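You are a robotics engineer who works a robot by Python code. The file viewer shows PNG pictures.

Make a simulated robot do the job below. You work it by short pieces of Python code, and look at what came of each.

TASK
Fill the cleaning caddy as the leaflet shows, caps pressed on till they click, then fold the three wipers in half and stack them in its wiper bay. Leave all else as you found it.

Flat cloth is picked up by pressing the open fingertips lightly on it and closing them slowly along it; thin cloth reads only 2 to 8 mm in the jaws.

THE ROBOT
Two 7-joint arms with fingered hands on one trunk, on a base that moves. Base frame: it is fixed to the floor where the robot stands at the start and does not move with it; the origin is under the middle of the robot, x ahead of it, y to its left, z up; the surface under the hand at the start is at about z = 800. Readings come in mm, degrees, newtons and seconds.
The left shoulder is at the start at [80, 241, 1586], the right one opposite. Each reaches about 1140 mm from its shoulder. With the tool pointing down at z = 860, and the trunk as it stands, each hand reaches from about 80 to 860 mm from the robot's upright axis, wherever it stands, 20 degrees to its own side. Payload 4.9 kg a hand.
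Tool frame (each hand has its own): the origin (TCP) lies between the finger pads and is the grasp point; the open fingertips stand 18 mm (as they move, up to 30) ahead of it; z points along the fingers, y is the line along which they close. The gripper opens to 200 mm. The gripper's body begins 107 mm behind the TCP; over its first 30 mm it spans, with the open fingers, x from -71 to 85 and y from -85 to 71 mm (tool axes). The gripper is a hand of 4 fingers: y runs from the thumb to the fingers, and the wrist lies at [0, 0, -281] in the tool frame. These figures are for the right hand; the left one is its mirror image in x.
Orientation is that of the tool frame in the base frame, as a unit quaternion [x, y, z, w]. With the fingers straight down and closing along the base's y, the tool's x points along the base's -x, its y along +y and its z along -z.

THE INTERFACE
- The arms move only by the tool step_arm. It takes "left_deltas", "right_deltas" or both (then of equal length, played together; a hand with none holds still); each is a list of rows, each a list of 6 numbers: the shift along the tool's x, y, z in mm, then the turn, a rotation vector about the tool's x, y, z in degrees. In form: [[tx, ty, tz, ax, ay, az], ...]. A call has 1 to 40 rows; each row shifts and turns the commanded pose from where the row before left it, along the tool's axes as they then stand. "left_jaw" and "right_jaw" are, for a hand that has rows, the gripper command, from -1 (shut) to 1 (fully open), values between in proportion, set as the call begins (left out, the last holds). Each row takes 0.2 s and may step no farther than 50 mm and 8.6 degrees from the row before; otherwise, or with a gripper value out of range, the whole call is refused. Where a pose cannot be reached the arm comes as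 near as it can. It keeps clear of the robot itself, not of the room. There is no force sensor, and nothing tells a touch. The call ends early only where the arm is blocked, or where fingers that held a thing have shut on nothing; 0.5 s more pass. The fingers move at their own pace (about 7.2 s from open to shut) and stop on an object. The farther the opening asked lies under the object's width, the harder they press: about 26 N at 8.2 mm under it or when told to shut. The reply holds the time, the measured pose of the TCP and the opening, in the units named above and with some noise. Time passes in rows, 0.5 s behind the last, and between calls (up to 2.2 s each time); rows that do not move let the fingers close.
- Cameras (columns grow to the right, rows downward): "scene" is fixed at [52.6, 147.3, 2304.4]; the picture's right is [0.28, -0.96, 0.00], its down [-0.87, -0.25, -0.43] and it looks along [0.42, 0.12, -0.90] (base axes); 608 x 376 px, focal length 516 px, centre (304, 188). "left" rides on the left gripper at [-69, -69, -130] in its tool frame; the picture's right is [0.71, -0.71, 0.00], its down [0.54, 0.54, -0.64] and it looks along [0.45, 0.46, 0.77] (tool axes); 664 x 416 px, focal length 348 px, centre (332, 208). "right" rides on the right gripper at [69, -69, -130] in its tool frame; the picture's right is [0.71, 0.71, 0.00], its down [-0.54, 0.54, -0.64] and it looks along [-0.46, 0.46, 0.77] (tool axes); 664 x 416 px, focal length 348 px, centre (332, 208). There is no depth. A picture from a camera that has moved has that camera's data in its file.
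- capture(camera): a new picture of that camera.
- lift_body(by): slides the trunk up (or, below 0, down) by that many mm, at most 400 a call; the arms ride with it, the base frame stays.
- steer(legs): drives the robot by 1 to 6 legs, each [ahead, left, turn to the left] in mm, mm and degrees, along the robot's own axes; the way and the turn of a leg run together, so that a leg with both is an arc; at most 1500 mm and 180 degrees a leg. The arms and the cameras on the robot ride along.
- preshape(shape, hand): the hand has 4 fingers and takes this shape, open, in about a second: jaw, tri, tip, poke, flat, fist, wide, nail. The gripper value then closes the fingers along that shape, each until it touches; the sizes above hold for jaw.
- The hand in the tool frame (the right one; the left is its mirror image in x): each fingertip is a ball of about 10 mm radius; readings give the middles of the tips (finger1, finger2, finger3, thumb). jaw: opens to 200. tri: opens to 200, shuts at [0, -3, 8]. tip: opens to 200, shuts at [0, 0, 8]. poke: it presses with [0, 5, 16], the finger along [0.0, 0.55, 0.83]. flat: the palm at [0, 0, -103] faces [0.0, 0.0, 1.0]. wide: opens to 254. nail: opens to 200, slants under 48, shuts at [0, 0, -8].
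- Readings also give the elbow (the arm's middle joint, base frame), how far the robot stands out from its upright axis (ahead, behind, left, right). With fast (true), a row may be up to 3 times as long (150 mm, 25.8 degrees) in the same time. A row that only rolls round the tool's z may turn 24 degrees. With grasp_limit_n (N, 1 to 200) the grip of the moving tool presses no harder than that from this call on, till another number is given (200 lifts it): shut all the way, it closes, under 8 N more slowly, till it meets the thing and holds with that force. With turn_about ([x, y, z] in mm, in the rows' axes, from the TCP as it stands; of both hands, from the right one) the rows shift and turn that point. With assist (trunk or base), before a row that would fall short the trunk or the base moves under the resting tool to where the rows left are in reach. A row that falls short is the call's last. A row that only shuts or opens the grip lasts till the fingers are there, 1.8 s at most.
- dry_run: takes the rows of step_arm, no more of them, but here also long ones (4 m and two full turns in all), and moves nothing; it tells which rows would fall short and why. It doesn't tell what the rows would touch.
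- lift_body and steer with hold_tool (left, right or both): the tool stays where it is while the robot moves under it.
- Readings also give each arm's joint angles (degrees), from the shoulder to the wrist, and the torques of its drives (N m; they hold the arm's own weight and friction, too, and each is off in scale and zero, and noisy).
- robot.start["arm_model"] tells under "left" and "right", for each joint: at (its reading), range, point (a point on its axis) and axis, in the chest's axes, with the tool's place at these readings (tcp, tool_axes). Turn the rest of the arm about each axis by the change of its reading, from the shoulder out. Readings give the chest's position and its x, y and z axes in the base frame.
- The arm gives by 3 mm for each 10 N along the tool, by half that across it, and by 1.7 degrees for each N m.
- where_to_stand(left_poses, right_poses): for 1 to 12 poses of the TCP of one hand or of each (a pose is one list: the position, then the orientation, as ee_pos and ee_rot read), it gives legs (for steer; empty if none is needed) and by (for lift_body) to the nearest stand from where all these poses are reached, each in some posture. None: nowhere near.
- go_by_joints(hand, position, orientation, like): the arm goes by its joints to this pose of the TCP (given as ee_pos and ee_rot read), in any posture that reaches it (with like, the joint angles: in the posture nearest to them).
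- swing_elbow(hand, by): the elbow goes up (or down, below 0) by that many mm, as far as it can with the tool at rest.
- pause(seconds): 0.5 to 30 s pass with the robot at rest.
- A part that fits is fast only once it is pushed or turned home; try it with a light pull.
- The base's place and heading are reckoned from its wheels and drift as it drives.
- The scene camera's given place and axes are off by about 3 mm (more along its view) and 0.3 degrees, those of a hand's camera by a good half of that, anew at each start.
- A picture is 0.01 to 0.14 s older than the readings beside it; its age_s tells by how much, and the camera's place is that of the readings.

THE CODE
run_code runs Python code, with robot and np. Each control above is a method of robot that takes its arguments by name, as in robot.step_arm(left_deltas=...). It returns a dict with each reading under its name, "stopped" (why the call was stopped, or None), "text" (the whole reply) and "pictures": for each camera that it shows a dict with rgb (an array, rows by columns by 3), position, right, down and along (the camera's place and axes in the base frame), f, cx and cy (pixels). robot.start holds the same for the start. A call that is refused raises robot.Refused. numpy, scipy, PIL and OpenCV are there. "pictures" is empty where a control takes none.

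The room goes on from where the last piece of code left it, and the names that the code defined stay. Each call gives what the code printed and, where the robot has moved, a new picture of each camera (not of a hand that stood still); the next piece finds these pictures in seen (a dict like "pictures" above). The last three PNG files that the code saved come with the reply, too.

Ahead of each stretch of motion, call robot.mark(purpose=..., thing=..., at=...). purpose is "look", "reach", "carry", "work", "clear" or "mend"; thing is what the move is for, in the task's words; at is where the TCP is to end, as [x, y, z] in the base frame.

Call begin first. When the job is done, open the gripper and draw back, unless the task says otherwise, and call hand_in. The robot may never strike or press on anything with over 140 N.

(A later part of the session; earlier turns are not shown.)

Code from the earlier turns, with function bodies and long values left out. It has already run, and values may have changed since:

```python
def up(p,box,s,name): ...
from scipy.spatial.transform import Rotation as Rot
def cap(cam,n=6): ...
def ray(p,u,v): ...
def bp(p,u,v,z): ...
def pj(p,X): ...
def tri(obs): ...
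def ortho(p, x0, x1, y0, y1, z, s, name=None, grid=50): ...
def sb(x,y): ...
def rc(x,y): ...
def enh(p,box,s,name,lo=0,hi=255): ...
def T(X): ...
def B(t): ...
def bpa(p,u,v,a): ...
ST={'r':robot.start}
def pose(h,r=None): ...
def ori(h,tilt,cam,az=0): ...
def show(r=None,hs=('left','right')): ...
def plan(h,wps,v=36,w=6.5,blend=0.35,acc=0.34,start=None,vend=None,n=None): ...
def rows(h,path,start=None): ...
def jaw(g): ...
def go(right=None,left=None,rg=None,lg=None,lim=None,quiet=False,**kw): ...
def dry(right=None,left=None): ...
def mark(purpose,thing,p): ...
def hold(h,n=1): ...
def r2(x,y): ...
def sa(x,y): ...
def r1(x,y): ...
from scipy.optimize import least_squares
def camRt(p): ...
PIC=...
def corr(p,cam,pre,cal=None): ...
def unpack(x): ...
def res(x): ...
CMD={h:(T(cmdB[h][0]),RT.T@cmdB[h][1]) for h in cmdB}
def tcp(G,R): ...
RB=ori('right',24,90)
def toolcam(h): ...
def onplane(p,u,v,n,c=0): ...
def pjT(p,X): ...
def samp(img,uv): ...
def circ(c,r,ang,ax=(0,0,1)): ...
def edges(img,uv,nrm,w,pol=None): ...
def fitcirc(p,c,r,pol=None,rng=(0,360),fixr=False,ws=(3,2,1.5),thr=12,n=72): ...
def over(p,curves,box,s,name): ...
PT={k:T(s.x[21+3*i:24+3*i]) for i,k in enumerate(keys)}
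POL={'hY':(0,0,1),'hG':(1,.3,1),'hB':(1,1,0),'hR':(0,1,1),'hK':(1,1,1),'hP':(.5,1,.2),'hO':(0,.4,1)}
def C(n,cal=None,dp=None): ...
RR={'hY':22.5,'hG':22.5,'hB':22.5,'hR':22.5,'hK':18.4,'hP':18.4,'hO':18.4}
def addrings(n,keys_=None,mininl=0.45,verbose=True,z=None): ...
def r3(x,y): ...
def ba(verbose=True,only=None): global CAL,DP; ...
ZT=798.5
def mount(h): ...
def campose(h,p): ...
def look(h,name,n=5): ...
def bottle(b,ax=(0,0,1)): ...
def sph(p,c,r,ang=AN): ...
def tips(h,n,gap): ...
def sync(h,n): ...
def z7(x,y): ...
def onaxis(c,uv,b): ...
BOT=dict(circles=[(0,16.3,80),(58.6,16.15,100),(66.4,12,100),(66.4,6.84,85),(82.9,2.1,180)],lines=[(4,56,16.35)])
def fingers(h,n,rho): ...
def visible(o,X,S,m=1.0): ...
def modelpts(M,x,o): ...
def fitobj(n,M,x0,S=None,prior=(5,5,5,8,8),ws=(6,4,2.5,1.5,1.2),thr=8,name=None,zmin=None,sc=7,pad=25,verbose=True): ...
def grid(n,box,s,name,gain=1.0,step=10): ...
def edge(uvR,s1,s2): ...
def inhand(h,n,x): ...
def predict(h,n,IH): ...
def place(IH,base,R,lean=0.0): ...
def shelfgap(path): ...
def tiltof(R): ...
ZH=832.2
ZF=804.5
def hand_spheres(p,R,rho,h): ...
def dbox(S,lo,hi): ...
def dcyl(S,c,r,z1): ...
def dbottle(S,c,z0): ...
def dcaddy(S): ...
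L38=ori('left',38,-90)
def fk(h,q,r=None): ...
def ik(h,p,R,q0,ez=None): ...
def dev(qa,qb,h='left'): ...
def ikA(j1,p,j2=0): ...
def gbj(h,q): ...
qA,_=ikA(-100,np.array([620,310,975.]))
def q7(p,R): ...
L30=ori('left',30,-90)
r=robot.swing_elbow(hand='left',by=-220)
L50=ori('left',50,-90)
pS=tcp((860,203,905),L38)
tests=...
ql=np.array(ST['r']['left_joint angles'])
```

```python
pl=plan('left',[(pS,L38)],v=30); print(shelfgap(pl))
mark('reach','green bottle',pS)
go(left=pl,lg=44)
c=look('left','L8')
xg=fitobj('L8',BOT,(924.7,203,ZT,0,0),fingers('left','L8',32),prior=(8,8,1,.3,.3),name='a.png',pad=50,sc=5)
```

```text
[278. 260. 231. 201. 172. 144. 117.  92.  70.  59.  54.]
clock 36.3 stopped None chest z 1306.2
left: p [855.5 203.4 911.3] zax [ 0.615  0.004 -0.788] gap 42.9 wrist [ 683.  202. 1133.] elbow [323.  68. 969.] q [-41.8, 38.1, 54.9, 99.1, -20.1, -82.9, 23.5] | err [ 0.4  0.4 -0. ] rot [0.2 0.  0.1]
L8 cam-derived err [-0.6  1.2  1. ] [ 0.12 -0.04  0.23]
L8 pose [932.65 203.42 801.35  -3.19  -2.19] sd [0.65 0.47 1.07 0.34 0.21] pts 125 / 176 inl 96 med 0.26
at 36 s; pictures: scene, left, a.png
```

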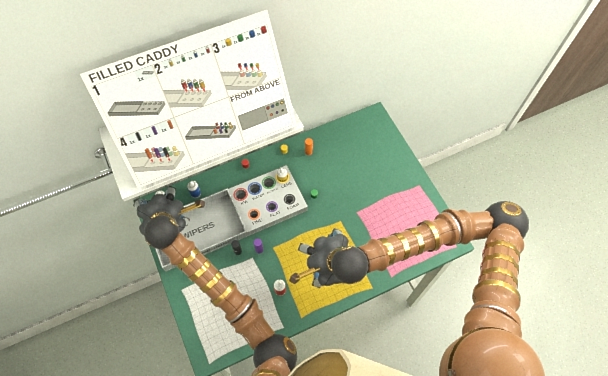

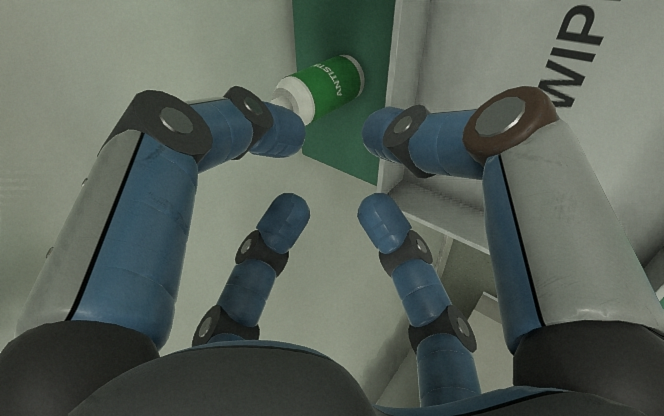

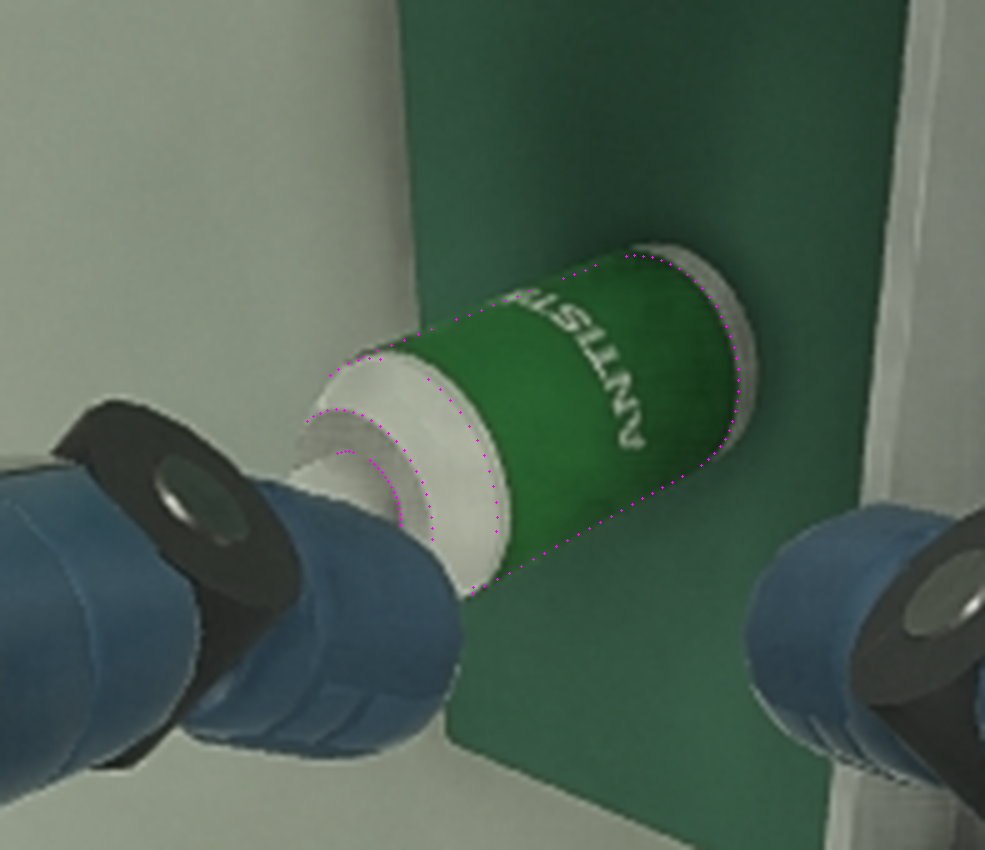

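```python
def fitobj(n,M,x0,S=None,prior=(5,5,5,8,8),ws=(6,4,2.5,1.5,1.2),thr=8,name=None,zmin=None,sc=7,pad=25,verbose=True,search=0):
    c=C(n); img=c['rgb'].astype(float); o=T(c['position']); x=np.array(x0,float); x0=x.copy(); H,W=img.shape[:2]; prior=np.array(prior,float); fr=prior>0
    def geo(x):
        X,Tg=modelpts(M,x,o); uv=pjT(c,X); tg=pjT(c,X+0.1*Tg)-uv; nr=np.stack([tg[:,1],-tg[:,0]],1); nr/=np.linalg.norm(nr,axis=1)[:,None]
        ok=(uv[:,0]>2)&(uv[:,0]<W-3)&(uv[:,1]>2)&(uv[:,1]<H-3)
        if S is not None: ok&=visible(o,X,S)
        if zmin is not None: ok&=X[:,2]>zmin
        return X,uv,nr,ok
    if search:
        best=-1
        for da in np.arange(-search,search+.1,0.6):
            for dl in np.arange(-search,search+.1,0.6):
                y=x0+[da,dl,0,0,0]; X,uv,nr,ok=geo(y); g=np.linalg.norm(samp(img,uv+nr*.8)-samp(img,uv-nr*.8),axis=1); sc_=np.minimum(g,18)[ok].mean()
                if sc_>best: best=sc_; x=y
        ws=(1.5,1.2,1.0)
    for w in ws:
        X,uv,nr,ok=geo(x); e,pk=edges(img,uv,nr,w); ok&=pk>thr
        def full(y): z=x.copy(); z[fr]=y; return z
        F=lambda y:np.concatenate([((pjT(c,modelpts(M,full(y),o)[0])-e)*nr).sum(1)[ok]/0.5,(y-x0[fr])/prior[fr]])
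        s=least_squares(F,x[fr],loss='cauchy',f_scale=max(0.7,w/2)); x=full(s.x)
    sd=np.sqrt(np.diag(np.linalg.inv(s.jac.T@s.jac))); rs=np.abs(s.fun[:-fr.sum()])*0.5
    if verbose: print(n,'pose',x.round(2),'sd',sd.round(2),'pts',ok.sum(),'/',len(ok),'inl',(rs<0.5).sum(),'med',np.median(rs).round(2))
    if name:
        X,_=modelpts(M,x,o); uv=pjT(c,X); box=np.array([max(0,uv[:,0].min()-pad),max(0,uv[:,1].min()-pad),min(W,uv[:,0].max()+pad),min(H,uv[:,1].max()+pad)]).astype(int)
        over(c,[X[ok]],tuple(box),sc,name)
    return x
BOT2=dict(circles=[(0,16.3,80),(3.3,16.4,75),(57.5,16.4,85),(66.4,12,100),(66.4,6.84,85),(82.9,2.1,180)],lines=[(4,56,16.35)])
xg=fitobj('L8',BOT2,(926,202,ZT,0,0),fingers('left','L8',32),prior=(8,8,0,0,0),name='a.png',pad=30,sc=7,search=6)
xg2=fitobj('R2',BOT2,(926,202,ZT,0,0),prior=(8,8,0,0,0),search=6)
xb2=fitobj('R2',BOT2,(918,98,ZT,0,0),prior=(8,8,0,0,0),search=6)
c=C('L8')
over(c,[sph(c,t,10,np.radians(np.arange(0,360,6))) for t in tips('left','L8',42.9)]+[PT['bayBL'][None],np.array([[873.5,268,ZT]])],(250,90,430,260),7,'b.png')
```

```text
L8 pose [930.87 202.06 798.5    0.     0.  ] sd [0.12 0.09] pts 147 / 206 inl 93 med 0.36
R2 pose [929.72 200.69 798.5    0.     0.  ] sd [0.21 0.17] pts 176 / 206 inl 119 med 0.3
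R2 pose [918.76  98.6  798.5    0.     0.  ] sd [0.24 0.14] pts 165 / 206 inl 124 med 0.25
at 36 s; pictures: a.png, b.png
```

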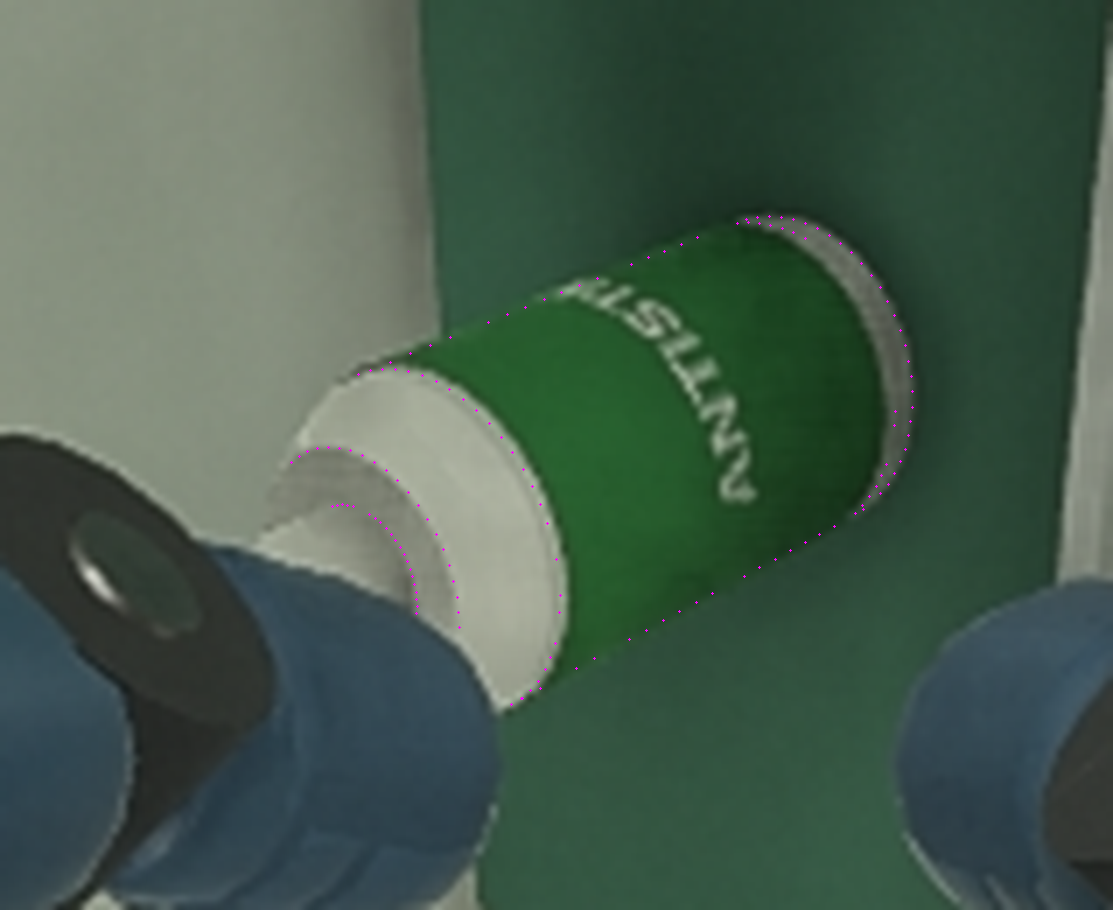

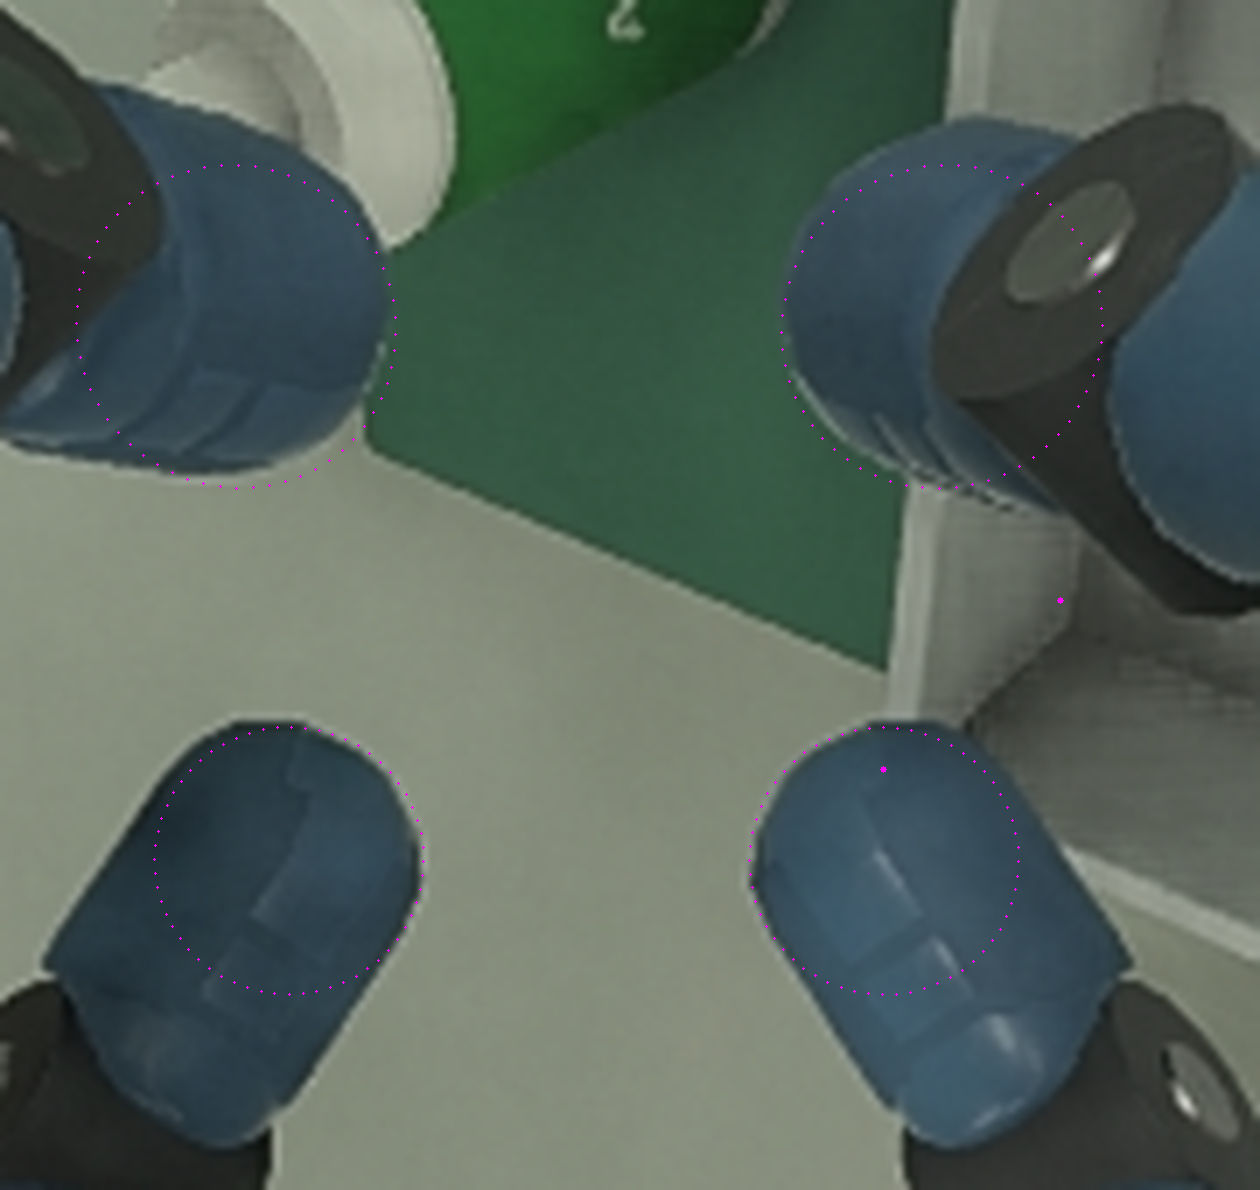

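```python
BOT2=dict(circles=[(0,16.3,80),(4.6,16.4,75),(56.7,16.4,85),(66.4,12,100),(66.4,6.84,85),(82.9,2.1,180)],lines=[(4,56,16.35)])
xg=fitobj('L8',BOT2,xg,fingers('left','L8',32),prior=(8,8,2,0,0),ws=(1.5,1.2,1))
sync('left','L8')
bG=np.array([930.6,202.2]); L36=ori('left',36,-90)
Gg=np.array([bG[0]-1,bG[1]+0.4,ZT+54])
path=plan('left',[(tcp((bG[0]-4,Gg[1],884),L36),L36,24),(tcp(Gg,L30),L30,10)])
print(shelfgap(path)); print([round(dbottle(hand_spheres(p,R,32,'left'),bG,ZT),1) for p,R in path]); print([round(dcaddy(hand_spheres(p,R,32,'left')),1) for p,R in path]); d=dry(left=path)
if 'every row' in d['text'] and shelfgap(path).min()>8:
    mark('reach','green bottle',path[-1][0]); go(left=path)
    c=look('left','L9')
    xg=fitobj('L9',BOT2,(*bG,ZT,0,0),fingers('left','L9',32),prior=(8,8,2,0,0),name='a.png',pad=50,sc=5,search=3)
    q,Q=campose('left',PIC['L9'][0]); print('G',q+8*Q[:,2])
```

```text
L8 pose [930.33 201.72 799.26   0.     0.  ] sd [0.34 0.22 0.4 ] pts 162 / 206 inl 140 med 0.24
[50. 41. 27. 13.  8.  9. 11. 14. 15.]
[np.float64(51.0), np.float64(39.6), np.float64(24.6), np.float64(16.8), np.float64(7.2), np.float64(4.5), np.float64(4.2), np.float64(4.0), np.float64(3.9)]
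[np.float64(47.2), np.float64(39.7), np.float64(32.9), np.float64(29.3), np.float64(24.2), np.float64(17.3), np.float64(11.2), np.float64(7.8), np.float64(6.2)]
every row is in reach
left fingertips at the last pose, as now bent (base frame): [[615.0, 746.0, 863.0], [586.0, 780.0, 863.0], [556.0, 755.0, 840.0], [584.0, 720.0, 840.0]]
at 36 s; pictures: scene
```

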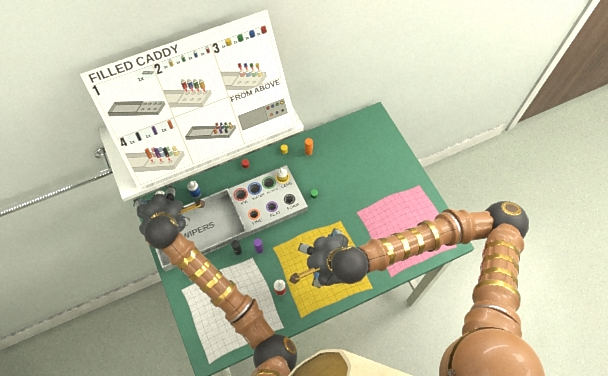

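```python
bG=np.array([930.4,201.8]); L39=ori('left',39,-90); Gg=np.array([bG[0]-1,bG[1]+0.4,ZT+54])
path=plan('left',[(tcp((bG[0]-6,Gg[1],880),L39),L39,24),(tcp(Gg,L30),L30,9)])
def chk(path,h,rho,bots=()):
    print('shelf',shelfgap(path).tolist()); Ss=[hand_spheres(p,R,rho,h) for p,R in path]
    print('caddy',[int(dcaddy(S)) for S in Ss])
    for b in bots: print('bottle',b[0],[int(dbottle(S,*b)) for S in Ss])
    return shelfgap(path).min()
g=chk(path,'left',32,[(bG,ZT)]); d=dry(left=path)
if 'every row' in d['text'] and g>11:
    mark('reach','green bottle',path[-1][0]); go(left=path)
    c=look('left','L9')
    xg=fitobj('L9',BOT2,(*bG,ZT,0,0),fingers('left','L9',32),prior=(8,8,2,0,0),name='a.png',pad=50,sc=5,search=3)
    q,Q=campose('left',PIC['L9'][0]); print('G',q+8*Q[:,2])
```

```text
shelf [51.0, 45.0, 35.0, 26.0, 19.0, 15.0, 15.0, 15.0]
caddy [46, 36, 28, 21, 15, 10, 7, 6]
bottle [930.4 201.8] [49, 36, 19, 10, 5, 4, 4, 3]
every row is in reach
left fingertips at the last pose, as now bent (base frame): [[615.0, 745.0, 863.0], [586.0, 780.0, 863.0], [555.0, 755.0, 840.0], [584.0, 720.0, 840.0]]
clock 38.4 stopped None chest z 1305.4
left: p [925.6 201.  858. ] zax [ 0.498 -0.006 -0.867] gap 43.0 wrist [ 786.  203. 1102.] elbow [ 392.   83. 1023.] q [-32.0, 47.6, 52.4, 76.1, -26.5, -77.8, 24.3] | err [ 0.2 -1.2 -1.4] rot [-0.2  0.1 -0.4]
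L9 cam-derived err [-0.9 -0.4 -0.4] [-0.17  0.06 -0.21]
L9 pose [927.87 201.06 800.73   0.     0.  ] sd [0.16 0.19 0.25] pts 137 / 206 inl 112 med 0.24
G [928.45909161 201.72791564 852.12688889]
at 38 s; pictures: scene, left, a.png
```

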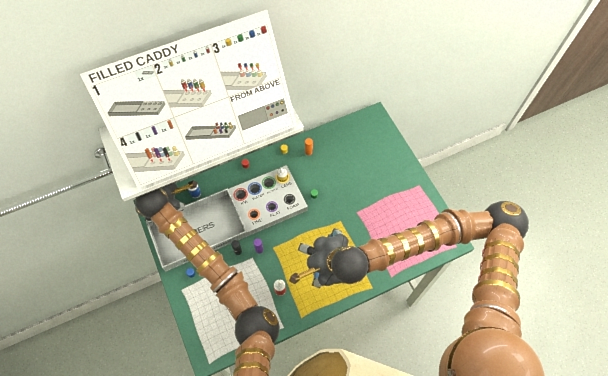

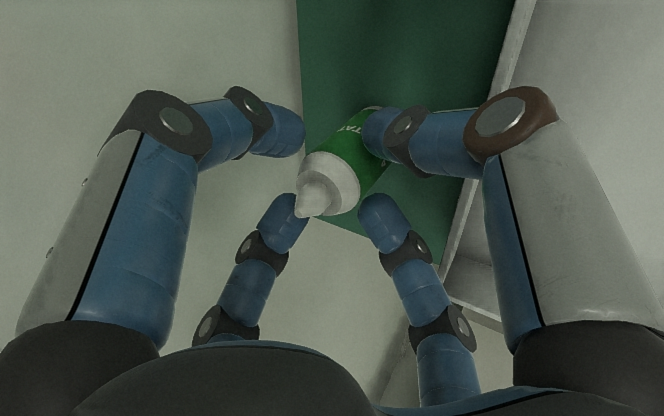

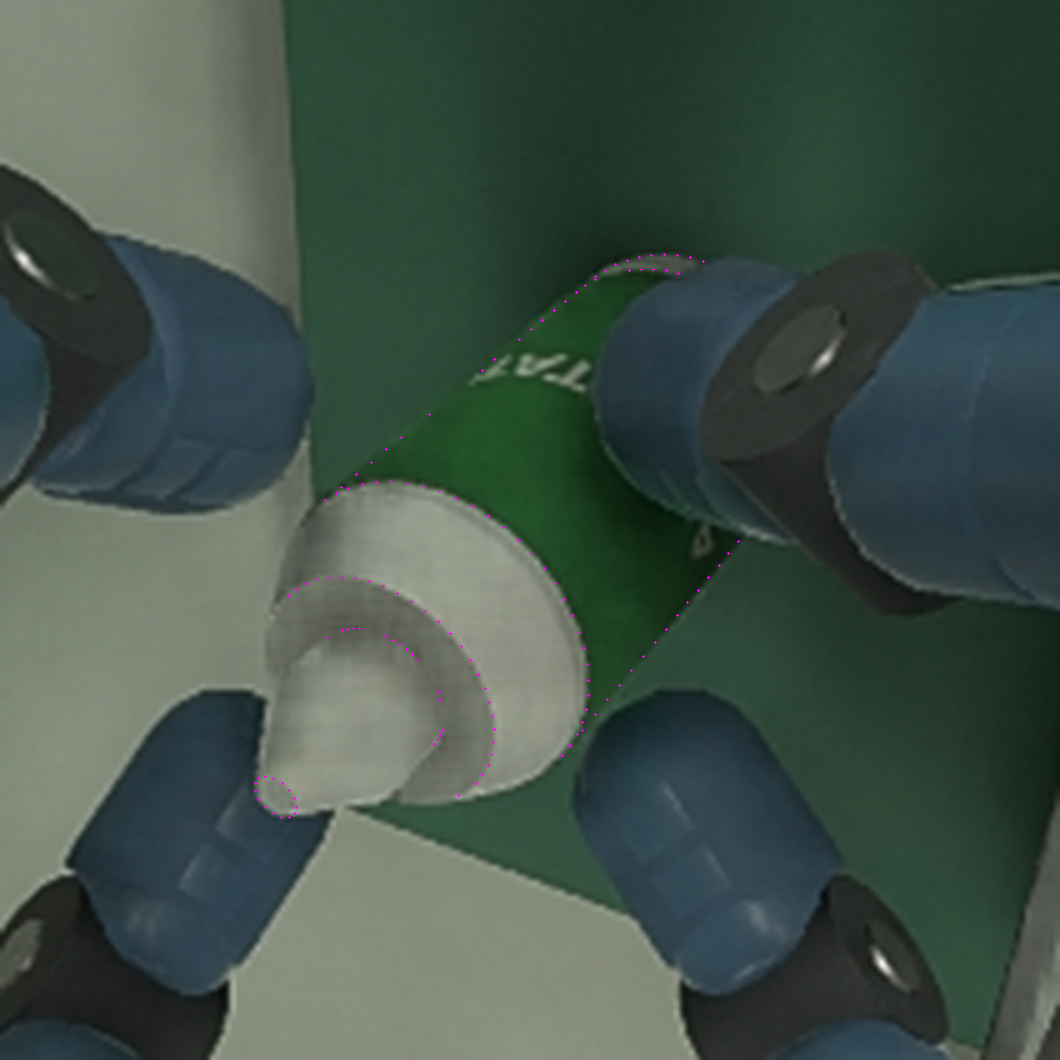

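```python
p,R_=CMD['left']
go(left=[(p+[-0.8,0,0.5],R_)]*4,lg=0,lim=10)
c=look('left','L10')
x=fitobj('L10',BOT2,xg+[1.5,0,0.5,-2,0],fingers('left','L10',25),name='a.png',pad=50,sc=5)
IHL=inhand('left','L10',x)
```

```text
clock 40.2 stopped None chest z 1305.4
left: p [925.  200.7 858.1] zax [ 0.498 -0.006 -0.867] gap 29.0 wrist [ 785.  203. 1102.] elbow [ 392.   82. 1022.] q [-32.1, 47.5, 52.4, 76.3, -26.5, -77.9, 24.3] | err [ 0.4 -1.5 -1.8] rot [-0.2  0.1 -0.4]
L10 cam-derived err [-0.7 -0.7 -0.8] [-0.19  0.02 -0.23]
L10 pose [933.53 204.59 801.69  -4.98  -0.74] sd [0.27 0.22 0.49 0.24 0.2 ] pts 129 / 206 inl 96 med 0.26
at 40 s; pictures: scene, left, a.png
```

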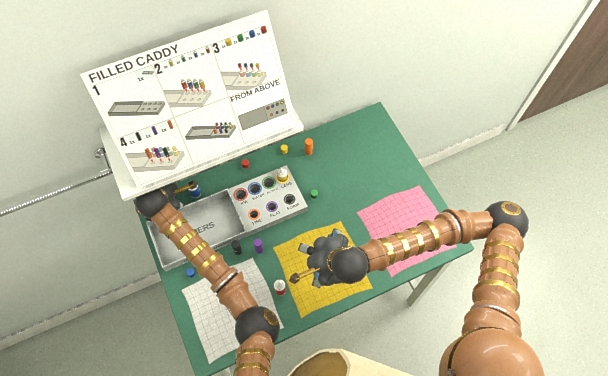

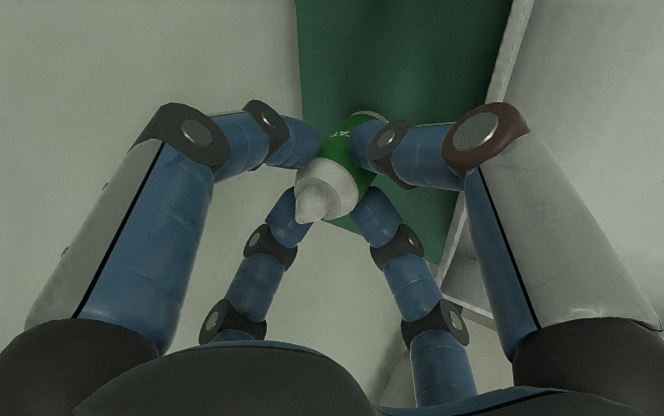

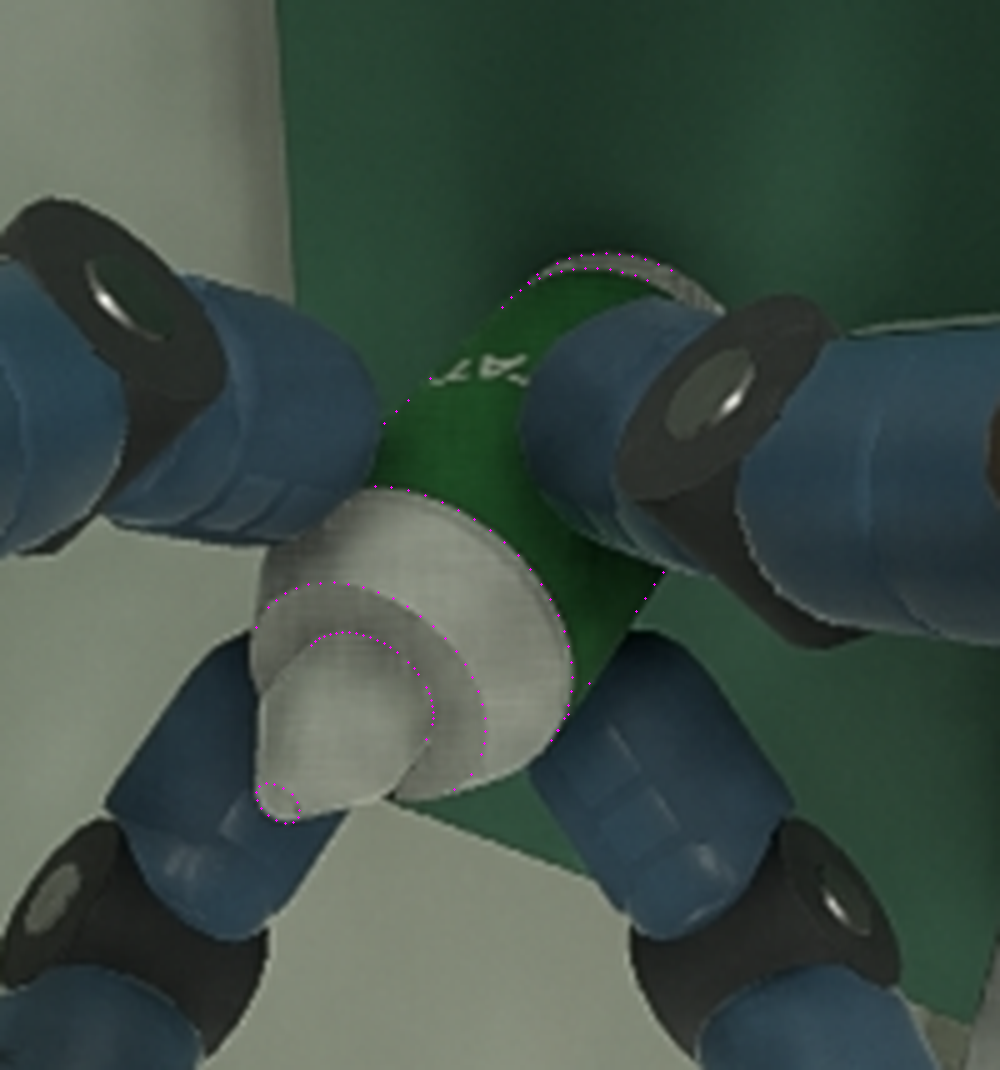

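```python
def simik(h,q,path,sub=2):
    q=np.array(q,float); out=[]
    p0,R0_,_=fk(h,q); off=p0-pose(h)[0] if np.allclose(q,ST['r'][h+'_joint angles']) else np.zeros(3)
    for p,R in path:
        for it in range(3):
            a,A,P_=fk(h,q); e=np.concatenate([p+off-a,Rot.from_matrix(R@A.T).as_rotvec()*300]); J=np.zeros((6,7))
            for j in range(7):
                d=q.copy(); d[j]+=0.01; b,Bm,_=fk(h,d); J[:,j]=np.concatenate([b-a,Rot.from_matrix(Bm@A.T).as_rotvec()*300])/0.01
            q=q+np.linalg.pinv(J)@e
        out.append((q.copy(),fk(h,q)[2][3]))
    return out
q0=[-76.5,-3.5,87.4,141.9,10.5,-91.7,41.2]; a,A,_=fk('left',q0)
o=simik('left',q0,plan('left',[(pS,L38)],v=8,w=2,start=(a,A))); print(o[-1][0].round(1),o[-1][1].round(0))
sync('left','L10'); p0,Q0=CMD['left']
L41=ori('left',41,-90)
ph,Rh=place(IHL,(840.0,-124.6,ZH+7),L30,lean=0.3); print(tiltof(Rh))
L29=ori('left',29,-90)
path=plan('left',[(tcp((915,202,866),L36),L36,14),(tcp((908,198,900),L41),L41,18),(tcp((850,150,903),L36),L36,30),(ph+[-6,40,12],L29),(ph+[0,0,7],Rh,20),(ph,Rh,10)])
chk(path,'left',25,[((918.7,98.5),ZT),((840.2,-172.7),ZF)])
print('base',[(p+R@IHL[0]).round(0).tolist() for p,R in path[:10]])
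o=simik('left',ST['r']['left_joint angles'],path); print([x[1].round(0).tolist() for x in o[::3]],o[-1][0].round(0),o[-1][1].round(0))
dry(left=path)
```

```text
[-141.3  -41.7  118.9   98.5   19.4  -83.    76.5] [350. 403. 986.]
25.3
shelf [16.0, 21.0, 29.0, 32.0, 39.0, 45.0, 51.0, 53.0, 50.0, 48.0, 46.0, 43.0, 41.0, 37.0, 30.0, 23.0, 23.0, 24.0]
caddy [8, 9, 18, 32, 41, 43, 51, 55, 57, 51, 45, 45, 51, 51, 49, 46, 42, 40]
bottle (918.7, 98.5) [48, 50, 53, 57, 60, 56, 54, 52, 54, 61, 79, 101, 127, 152, 168, 179, 182, 181]
bottle (840.2, -172.7) [259, 260, 263, 267, 265, 255, 243, 222, 197, 167, 136, 105, 76, 53, 35, 21, 15, 14]
base [[932.0, 205.0, 804.0], [929.0, 205.0, 811.0], [926.0, 204.0, 824.0], [924.0, 202.0, 841.0], [912.0, 193.0, 851.0], [889.0, 175.0, 852.0], [867.0, 154.0, 853.0], [858.0, 124.0, 853.0], [855.0, 89.0, 853.0], [851.0, 55.0, 853.0]]
[[387.0, 77.0, 1016.0], [350.0, 66.0, 988.0], [315.0, 43.0, 974.0], [302.0, 7.0, 988.0], [298.0, -29.0, 1015.0], [315.0, -51.0, 1050.0]] [-55.  52.  48.  73. -40. -84.  52.] [ 317.  -51. 1052.]
every row is in reach
left fingertips at the last pose, as now bent (base frame): [[748.0, 436.0, 897.0], [727.0, 464.0, 897.0], [703.0, 443.0, 882.0], [726.0, 418.0, 883.0]]
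at 40 s; pictures: scene
```

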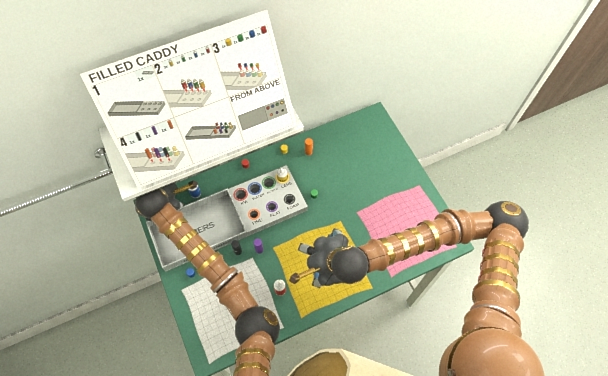

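```python
qn=np.array(ST['r']['left_joint angles']); a,A,_=fk('left',qn)
def ik_l(h,p,R,q0,el):
    def F(q):
        a,A,P_=fk(h,q); return np.concatenate([a-p,np.degrees(Rot.from_matrix(A@R.T).as_rotvec())*5,[(P_[3][1]-el)*0.3]])
    return least_squares(F,q0).x
q=qn
for el in (150,220,300,380,440):
    q=ik_l('left',a,A,q,el); o=simik('left',q,path); print(el,q.round(0),fk('left',q)[2][3].round(0),'->',o[-1][0].round(0),o[-1][1].round(0))
```

```text
150 [-19.  40.  27.  76. -13. -82.  36.] [386. 150. 986.] -> [-41.  45.  20.  72. -23. -90.  63.] [ 350.   21. 1016.]
220 [ -3.  38.   0.  76.  -1. -84.  48.] [387. 220. 976.] -> [-26.  44.  -6.  72.  -8. -93.  75.] [ 384.   84. 1010.]
300 [ 15.  41. -30.  76.  13. -82.  60.] [395. 300. 990.] -> [-11.  47. -33.  72.   9. -93.  87.] [ 425.  147. 1029.]
380 [ 29.  51. -59.  76.  28. -77.  75.] [ 413.  380. 1038.] -> [ -0.  56. -57.  72.  25. -90.  99.] [ 464.  198. 1072.]
440 [ 35.  67. -86.  76.  46. -66.  90.] [ 444.  440. 1135.] -> [  6.  69. -80.  72.  44. -81. 111.] [ 504.  234. 1149.]
at 40 s; pictures: none, as the robot has not moved
```

```python
mark('carry','green bottle',ph)
r=robot.swing_elbow(hand='left',by=-60); ST['r']=r; show(r,('left',)); print(r['text'][-300:])
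```

```text
clock 42.1 stopped None chest z 1306.5
left: p [924.8 201.  858.1] zax [ 0.499 -0.005 -0.866] gap 29.0 wrist [ 784.  202. 1102.] elbow [385. 204. 978.] q [-7.7, 37.6, 7.9, 76.3, -4.8, -83.4, 44.4] | err [ 0.9 -0.5 -1.1] rot [ 0.  0. -0.]
-0.57, -0.11]
right_elbow: [625.0, -206.0, 1137.0]
trunk travel left (down, up): [-324.0, 516.0]
robot x, y, heading: [1.7, 1.1, 39.6]
stands out: [960.0, 300.0, 330.0, 640.0]
chest position: [5.3, 3.2, 1306.5]
chest axes: [[0.7707, 0.6372, -0.0046], [-0.6372, 0.7707, 0.0006], [0.0039, 0.0024, 1.0]]
at 42 s; pictures: scene
```

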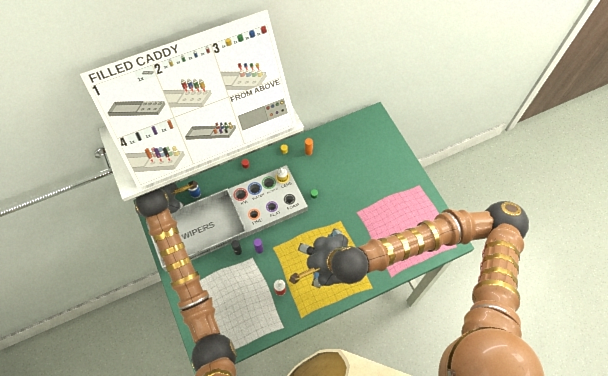

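```python
pathA=plan('left',[(tcp((915,202,866),L36),L36,14),(tcp((908,198,900),L41),L41,18),(tcp((845,140,903),L36),L36,30),(tcp((835,70,903),L30),L30,30)])
chk(pathA,'left',25,[((918.7,98.5),ZT)])
go(left=pathA)
r=ST['r']; e=T(r['left_elbow']); p,R_=pose('left'); w=p-281*R_[:,2]; s_=np.array([81,238,1306.]); d=(w-s_)[:2]; d/=np.linalg.norm(d); print('elbow outward by',np.cross(d,(e-s_)[:2]))
```

```text
shelf [16.0, 21.0, 29.0, 33.0, 40.0, 46.0, 54.0, 54.0, 48.0, 43.0, 41.0]
caddy [8, 9, 18, 33, 41, 43, 51, 59, 62, 63, 60]
bottle (918.7, 98.5) [48, 50, 53, 57, 59, 54, 54, 56, 60, 61, 62]
clock 44.8 stopped None chest z 1306.5
left: p [831.8  69.6 909.1] zax [ 0.501  0.002 -0.865] gap 28.9 wrist [ 691.   69. 1152.] elbow [337. 157. 947.] q [-18.6, 31.6, 4.4, 94.3, -9.6, -96.0, 56.0] | err [ 0.8 -0.4 -0.8] rot [ 0.1 -0.1  0.1]
elbow outward by -10.166106860747163
at 45 s; pictures: scene, left
```

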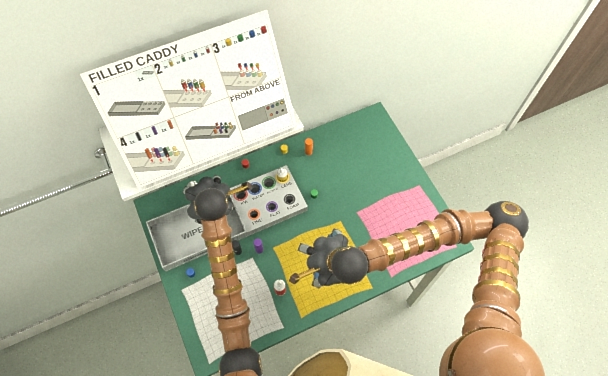

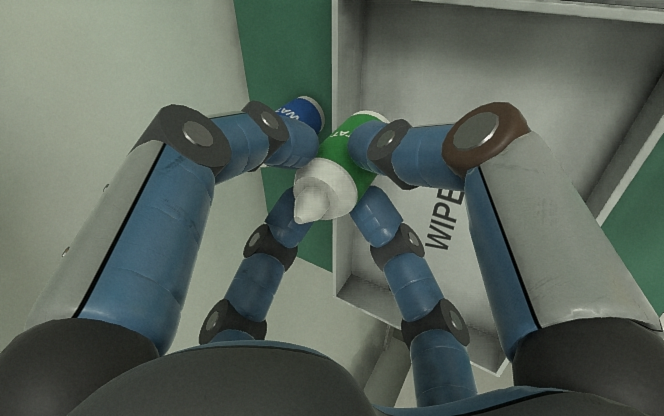

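```python
def outw(h='left'):
    r=ST['r']; e=T(r[h+'_elbow']); p,R_=pose(h); w=p-281*R_[:,2]; sg=1 if h=='left' else -1; s_=np.array([81,238*sg,1306.]); d=(w-s_)[:2]; d/=np.linalg.norm(d); v=(e-s_)[:2]; return round(float(sg*(d[0]*v[1]-d[1]*v[0]))),e.round(0)
look('left','L11')
r=robot.swing_elbow(hand='left',by=-20); ST['r']=r; print(outw(),r['stopped'],r['clock'])
if outw()[0]>0:
    r=robot.swing_elbow(hand='left',by=70); ST['r']=r; print(outw(),r['stopped'],r['clock'])
```

```text
L11 cam-derived err [-0.3  0.3  0.2] [ 0.11 -0.16  0.1 ]
(-10, array([337., 157., 947.])) None 45.2
at 45 s; pictures: scene
```

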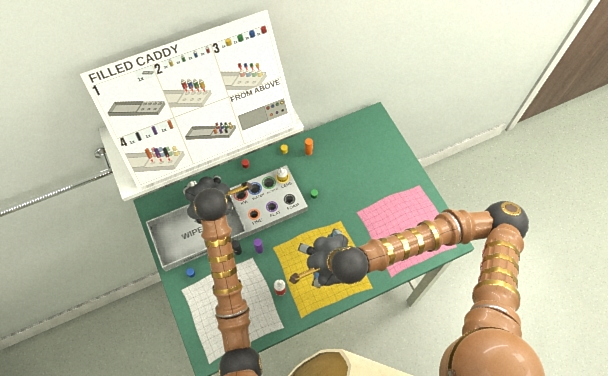

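```python
r=robot.swing_elbow(hand='left',by=45); ST['r']=r; print(outw(),r['stopped'],r['clock']); show(r,('left',))
```

```text
(-153, array([309.,  16., 991.])) None 47.4
clock 47.4 stopped None chest z 1306.3
left: p [832.1  69.7 909. ] zax [ 0.502 -0.001 -0.865] gap 28.9 wrist [ 691.   70. 1152.] elbow [309.  16. 991.] q [-49.9, 41.9, 51.5, 94.2, -30.2, -88.2, 34.5] | err [ 1.1 -0.3 -0.9] rot [-0.1 -0.1  0. ]
at 47 s; pictures: scene
```

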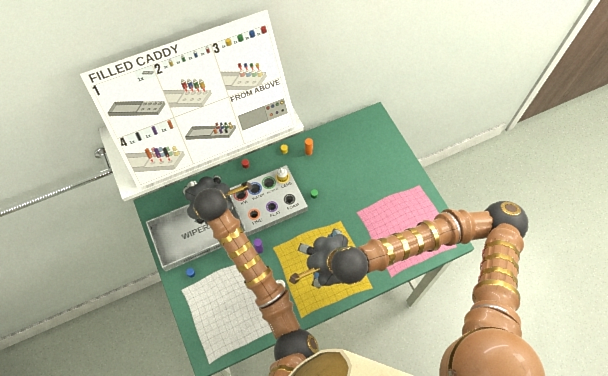

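```python
r=robot.swing_elbow(hand='left',by=-150); ST['r']=r; print(outw(),r['stopped'],r['clock']); show(r,('left',))
```

```text
(-60, array([326., 108., 953.])) None 49.0
clock 49.0 stopped None chest z 1305.9
left: p [832.   69.  909.1] zax [ 0.501  0.002 -0.865] gap 28.7 wrist [ 691.   68. 1152.] elbow [326. 108. 953.] q [-31.4, 33.3, 22.3, 94.2, -16.9, -94.3, 48.5] | err [ 1.  -1.  -0.8] rot [ 0.1 -0.1  0.1]
at 49 s; pictures: scene
```

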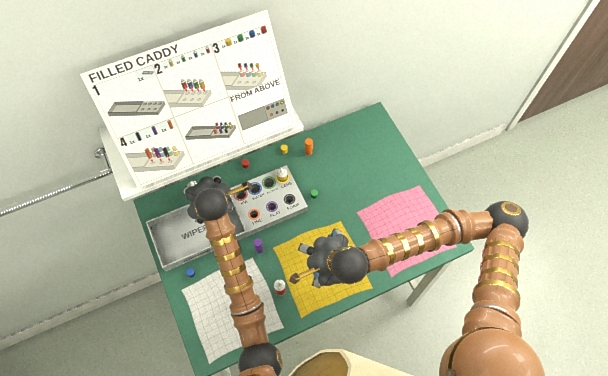

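```python
x=fitobj('L11',BOT2,predict('left','L11',IHL),fingers('left','L11',25)); print(predict('left','L11',IHL).round(2)); IHL=inhand('left','L11',x)
ph,Rh=place(IHL,(840.0,-124.6,ZH+8),L30,lean=0.3); print(tiltof(Rh))
path=plan('left',[(ph+[-4,36,12],L29,26),(ph+[0,0,7],Rh,16),(ph,Rh,10)])
pr=plan('right',[((560,-280,960),RB)],n=7)
chk(path,'left',25,[((840.2,-172.7),ZF)])
o=simik('left',ST['r']['left_joint angles'],path); print(o[-1][0].round(0),o[-1][1].round(0))
d=dry(left=path,right=pr)
if 'every row' in d['text']:
    mark('carry','green bottle',ph); go(left=path,right=pr); print(outw())
    c=look('left','L12')
    x=fitobj('L12',BOT2,predict('left','L12',IHL),fingers('left','L12',25),name='a.png',pad=70,sc=4); print('pred',predict('left','L12',IHL).round(2))
    addrings('L12',mininl=0.3)
    xy=fitobj('L12',BOT2,(840.2,-172.7,ZF,0,0),fingers('left','L12',25),prior=(3,3,2,0,0),zmin=ZH+1,search=3)
```

```text
L11 pose [840.04  73.58 852.74  -4.38  -0.84] sd [0.27 0.24 0.51 0.21 0.22] pts 128 / 206 inl 104 med 0.27
[840.58  73.75 852.66  -5.16  -1.07]
26.1
shelf [41.0, 41.0, 40.0, 39.0, 39.0, 38.0, 37.0, 35.0, 29.0, 26.0, 26.0, 27.0]
caddy [57, 52, 46, 48, 47, 52, 52, 51, 49, 46, 43, 40]
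bottle (840.2, -172.7) [181, 167, 145, 123, 101, 80, 61, 44, 31, 21, 15, 14]
[-40.  44.  18.  73. -22. -91.  64.] [ 348.   25. 1012.]
every row is in reach
left fingertips at the last pose, as now bent (base frame): [[749.0, 437.0, 898.0], [727.0, 464.0, 898.0], [703.0, 443.0, 882.0], [725.0, 418.0, 883.0]]
right fingertips at the last pose, as now bent (base frame): [[615.0, 174.0, 963.0], [644.0, 140.0, 963.0], [612.0, 113.0, 944.0], [583.0, 148.0, 944.0]]
clock 52.7 stopped None chest z 1306.3
right: p [ 560.6 -282.7  960.5] zax [ 0.405 -0.    -0.914] gap 44.1 wrist [ 447. -283. 1217.] elbow [ 239. -639. 1172.] q [73.3, 73.1, -97.1, 139.7, 51.7, -88.2, 109.8] | err [ 0.6 -2.7  0.5] rot [ 0.1  0.1 -0.2]
left: p [ 836.2 -127.5  897.3] zax [ 0.443 -0.011 -0.896] gap 28.3 wrist [ 712. -124. 1149.] elbow [ 347.   30. 1012.] q [-40.3, 44.0, 18.1, 73.4, -22.5, -90.2, 64.7] | err [ 1.4 -0.5 -0.8] rot [-0.  -0.2  0.1]
(-48, array([ 347.,   30., 1012.]))
L12 cam-derived err [0.3 0.4 0.4] [ 0.03 -0.22  0.15]
L12 pose [ 841.29 -123.98  840.56   -1.02   -0.19] sd [0.31 0.21 0.46 0.28 0.21] pts 127 / 206 inl 96 med 0.25
pred [ 840.56 -124.17  840.6    -0.52   -0.03]
hG L12 [-0.1  1.   0. ] 22.9 0.35
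hR L12 [-0.3  2.6  0. ] 22.9 0.53
hK L12 [-1.2  0.3  0. ] 18.7 0.78
hO L12 [-1.9  2.1  0. ] 18.9 0.54
L12 pose [ 839.61 -171.25  806.12    0.      0.  ] sd [0.18 0.15 0.46] pts 119 / 206 inl 92 med 0.26
at 53 s; pictures: scene, right, left, a.png
```

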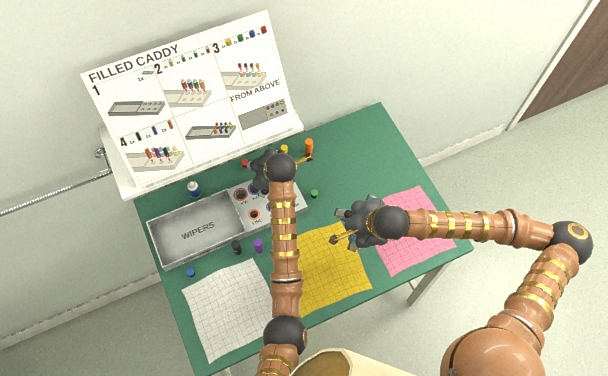

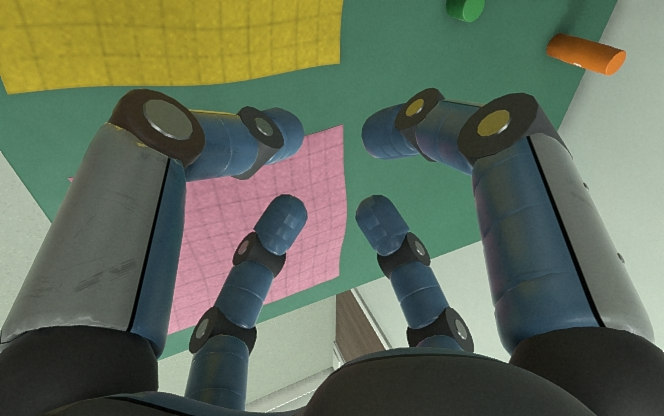

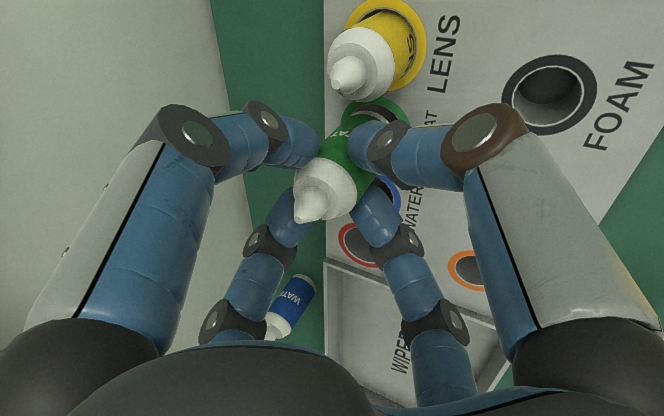

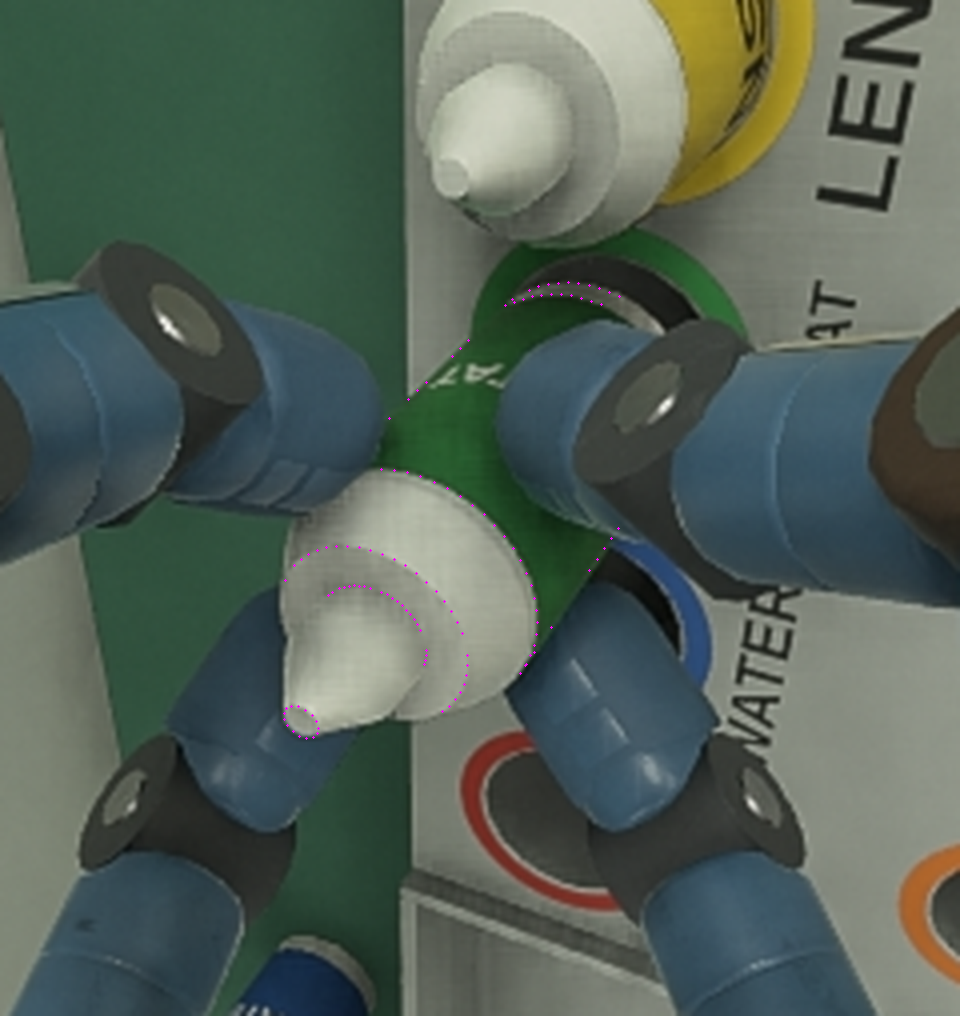

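```python
def caddyoff(n,S=None,ks=None,verbose=True):
    """shift of the caddy as this picture sees it, from all visible ring edges"""
    c=C(n); img=c['rgb'].astype(float); o=T(c['position']); H,W=img.shape[:2]; ks=ks or list(RR); ang=np.radians(np.arange(0,360,4))
    X0=np.concatenate([circ(HOLE[k],RR[k],ang) for k in ks]); X1=np.concatenate([circ(HOLE[k],RR[k],ang+.01) for k in ks]); d=np.zeros(3)
    for w in (3.5,2.5,1.5,1.2):
        uv=pjT(c,X0+d); tg=pjT(c,X1+d)-uv; nr=np.stack([tg[:,1],-tg[:,0]],1); nr/=np.linalg.norm(nr,axis=1)[:,None]
        cen=np.concatenate([np.tile(pjT(c,HOLE[k]+d),(len(ang),1)) for k in ks]); nr*=np.sign(((uv-cen)*nr).sum(1))[:,None]
        e=np.zeros_like(uv);pk=np.zeros(len(uv))
        for i,k in enumerate(ks):
            sl=slice(i*len(ang),(i+1)*len(ang)); e[sl],pk[sl]=edges(img,uv[sl],nr[sl],w,POL[k] if k!='hY' else (0,0,1))
        out=samp(img,e+2*nr); ok=(pk>10)&(uv[:,0]>3)&(uv[:,0]<W-4)&(uv[:,1]>3)&(uv[:,1]<H-4)&(np.ptp(out,axis=1)<0.16*out.mean(1))&((X0-o)@T(c['along'])>30)
        if S is not None: ok&=visible(o,X0+d,S,1.5)
        s=least_squares(lambda d:np.concatenate([((pjT(c,X0+d)-e)*nr).sum(1)[ok]/.5,d/5]),d,loss='cauchy',f_scale=max(.7,w/2)); d=s.x
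    if verbose: print(n,'caddy shift',d.round(2),'sd',np.sqrt(np.diag(np.linalg.inv(s.jac.T@s.jac))).round(2),{k:int(ok[i*len(ang):(i+1)*len(ang)].sum()) for i,k in enumerate(ks)},'med',np.median(np.abs(s.fun[:-3])*.5).round(2))
    return d
HOLE={'hY':np.array([840.2,-172.8,ZH]),'hG':np.array([840.0,-124.7,ZH]),'hB':np.array([839.9,-76.5,ZH]),'hR':np.array([839.7,-28.4,ZH]),'hK':np.array([759.9,-160.8,ZH]),'hP':np.array([759.8,-100.7,ZH]),'hO':np.array([759.8,-40.5,ZH])}
for n,h,rho in (('R6','right',25),('R7','right',25),('R3','right',38),('R5','right',25),('L12','left',25)): d=caddyoff(n,fingers(h,n,rho))
```

```text
R6 caddy shift [0.   0.11 0.68] sd [0.05 0.09 0.17] {'hY': 19, 'hG': 72, 'hB': 0, 'hR': 0, 'hK': 0, 'hP': 44, 'hO': 0} med 0.26
R7 caddy shift [-0.09  0.25  0.9 ] sd [0.04 0.05 0.1 ] {'hY': 12, 'hG': 90, 'hB': 0, 'hR': 0, 'hK': 0, 'hP': 32, 'hO': 0} med 0.17
R3 caddy shift [ 0.19 -0.19 -0.05] sd [0.21 0.12 0.17] {'hY': 0, 'hG': 0, 'hB': 0, 'hR': 57, 'hK': 90, 'hP': 23, 'hO': 24} med 0.11
R5 caddy shift [ 1.05 -0.43 -0.42] sd [0.52 0.19 0.24] {'hY': 0, 'hG': 0, 'hB': 59, 'hR': 90, 'hK': 0, 'hP': 0, 'hO': 24} med 0.09
L12 caddy shift [-0.95 -0.69  2.93] sd [0.04 0.05 0.1 ] {'hY': 31, 'hG': 21, 'hB': 13, 'hR': 43, 'hK': 52, 'hP': 0, 'hO': 31} med 0.22
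at 53 s; pictures: none, as the robot has not moved
```

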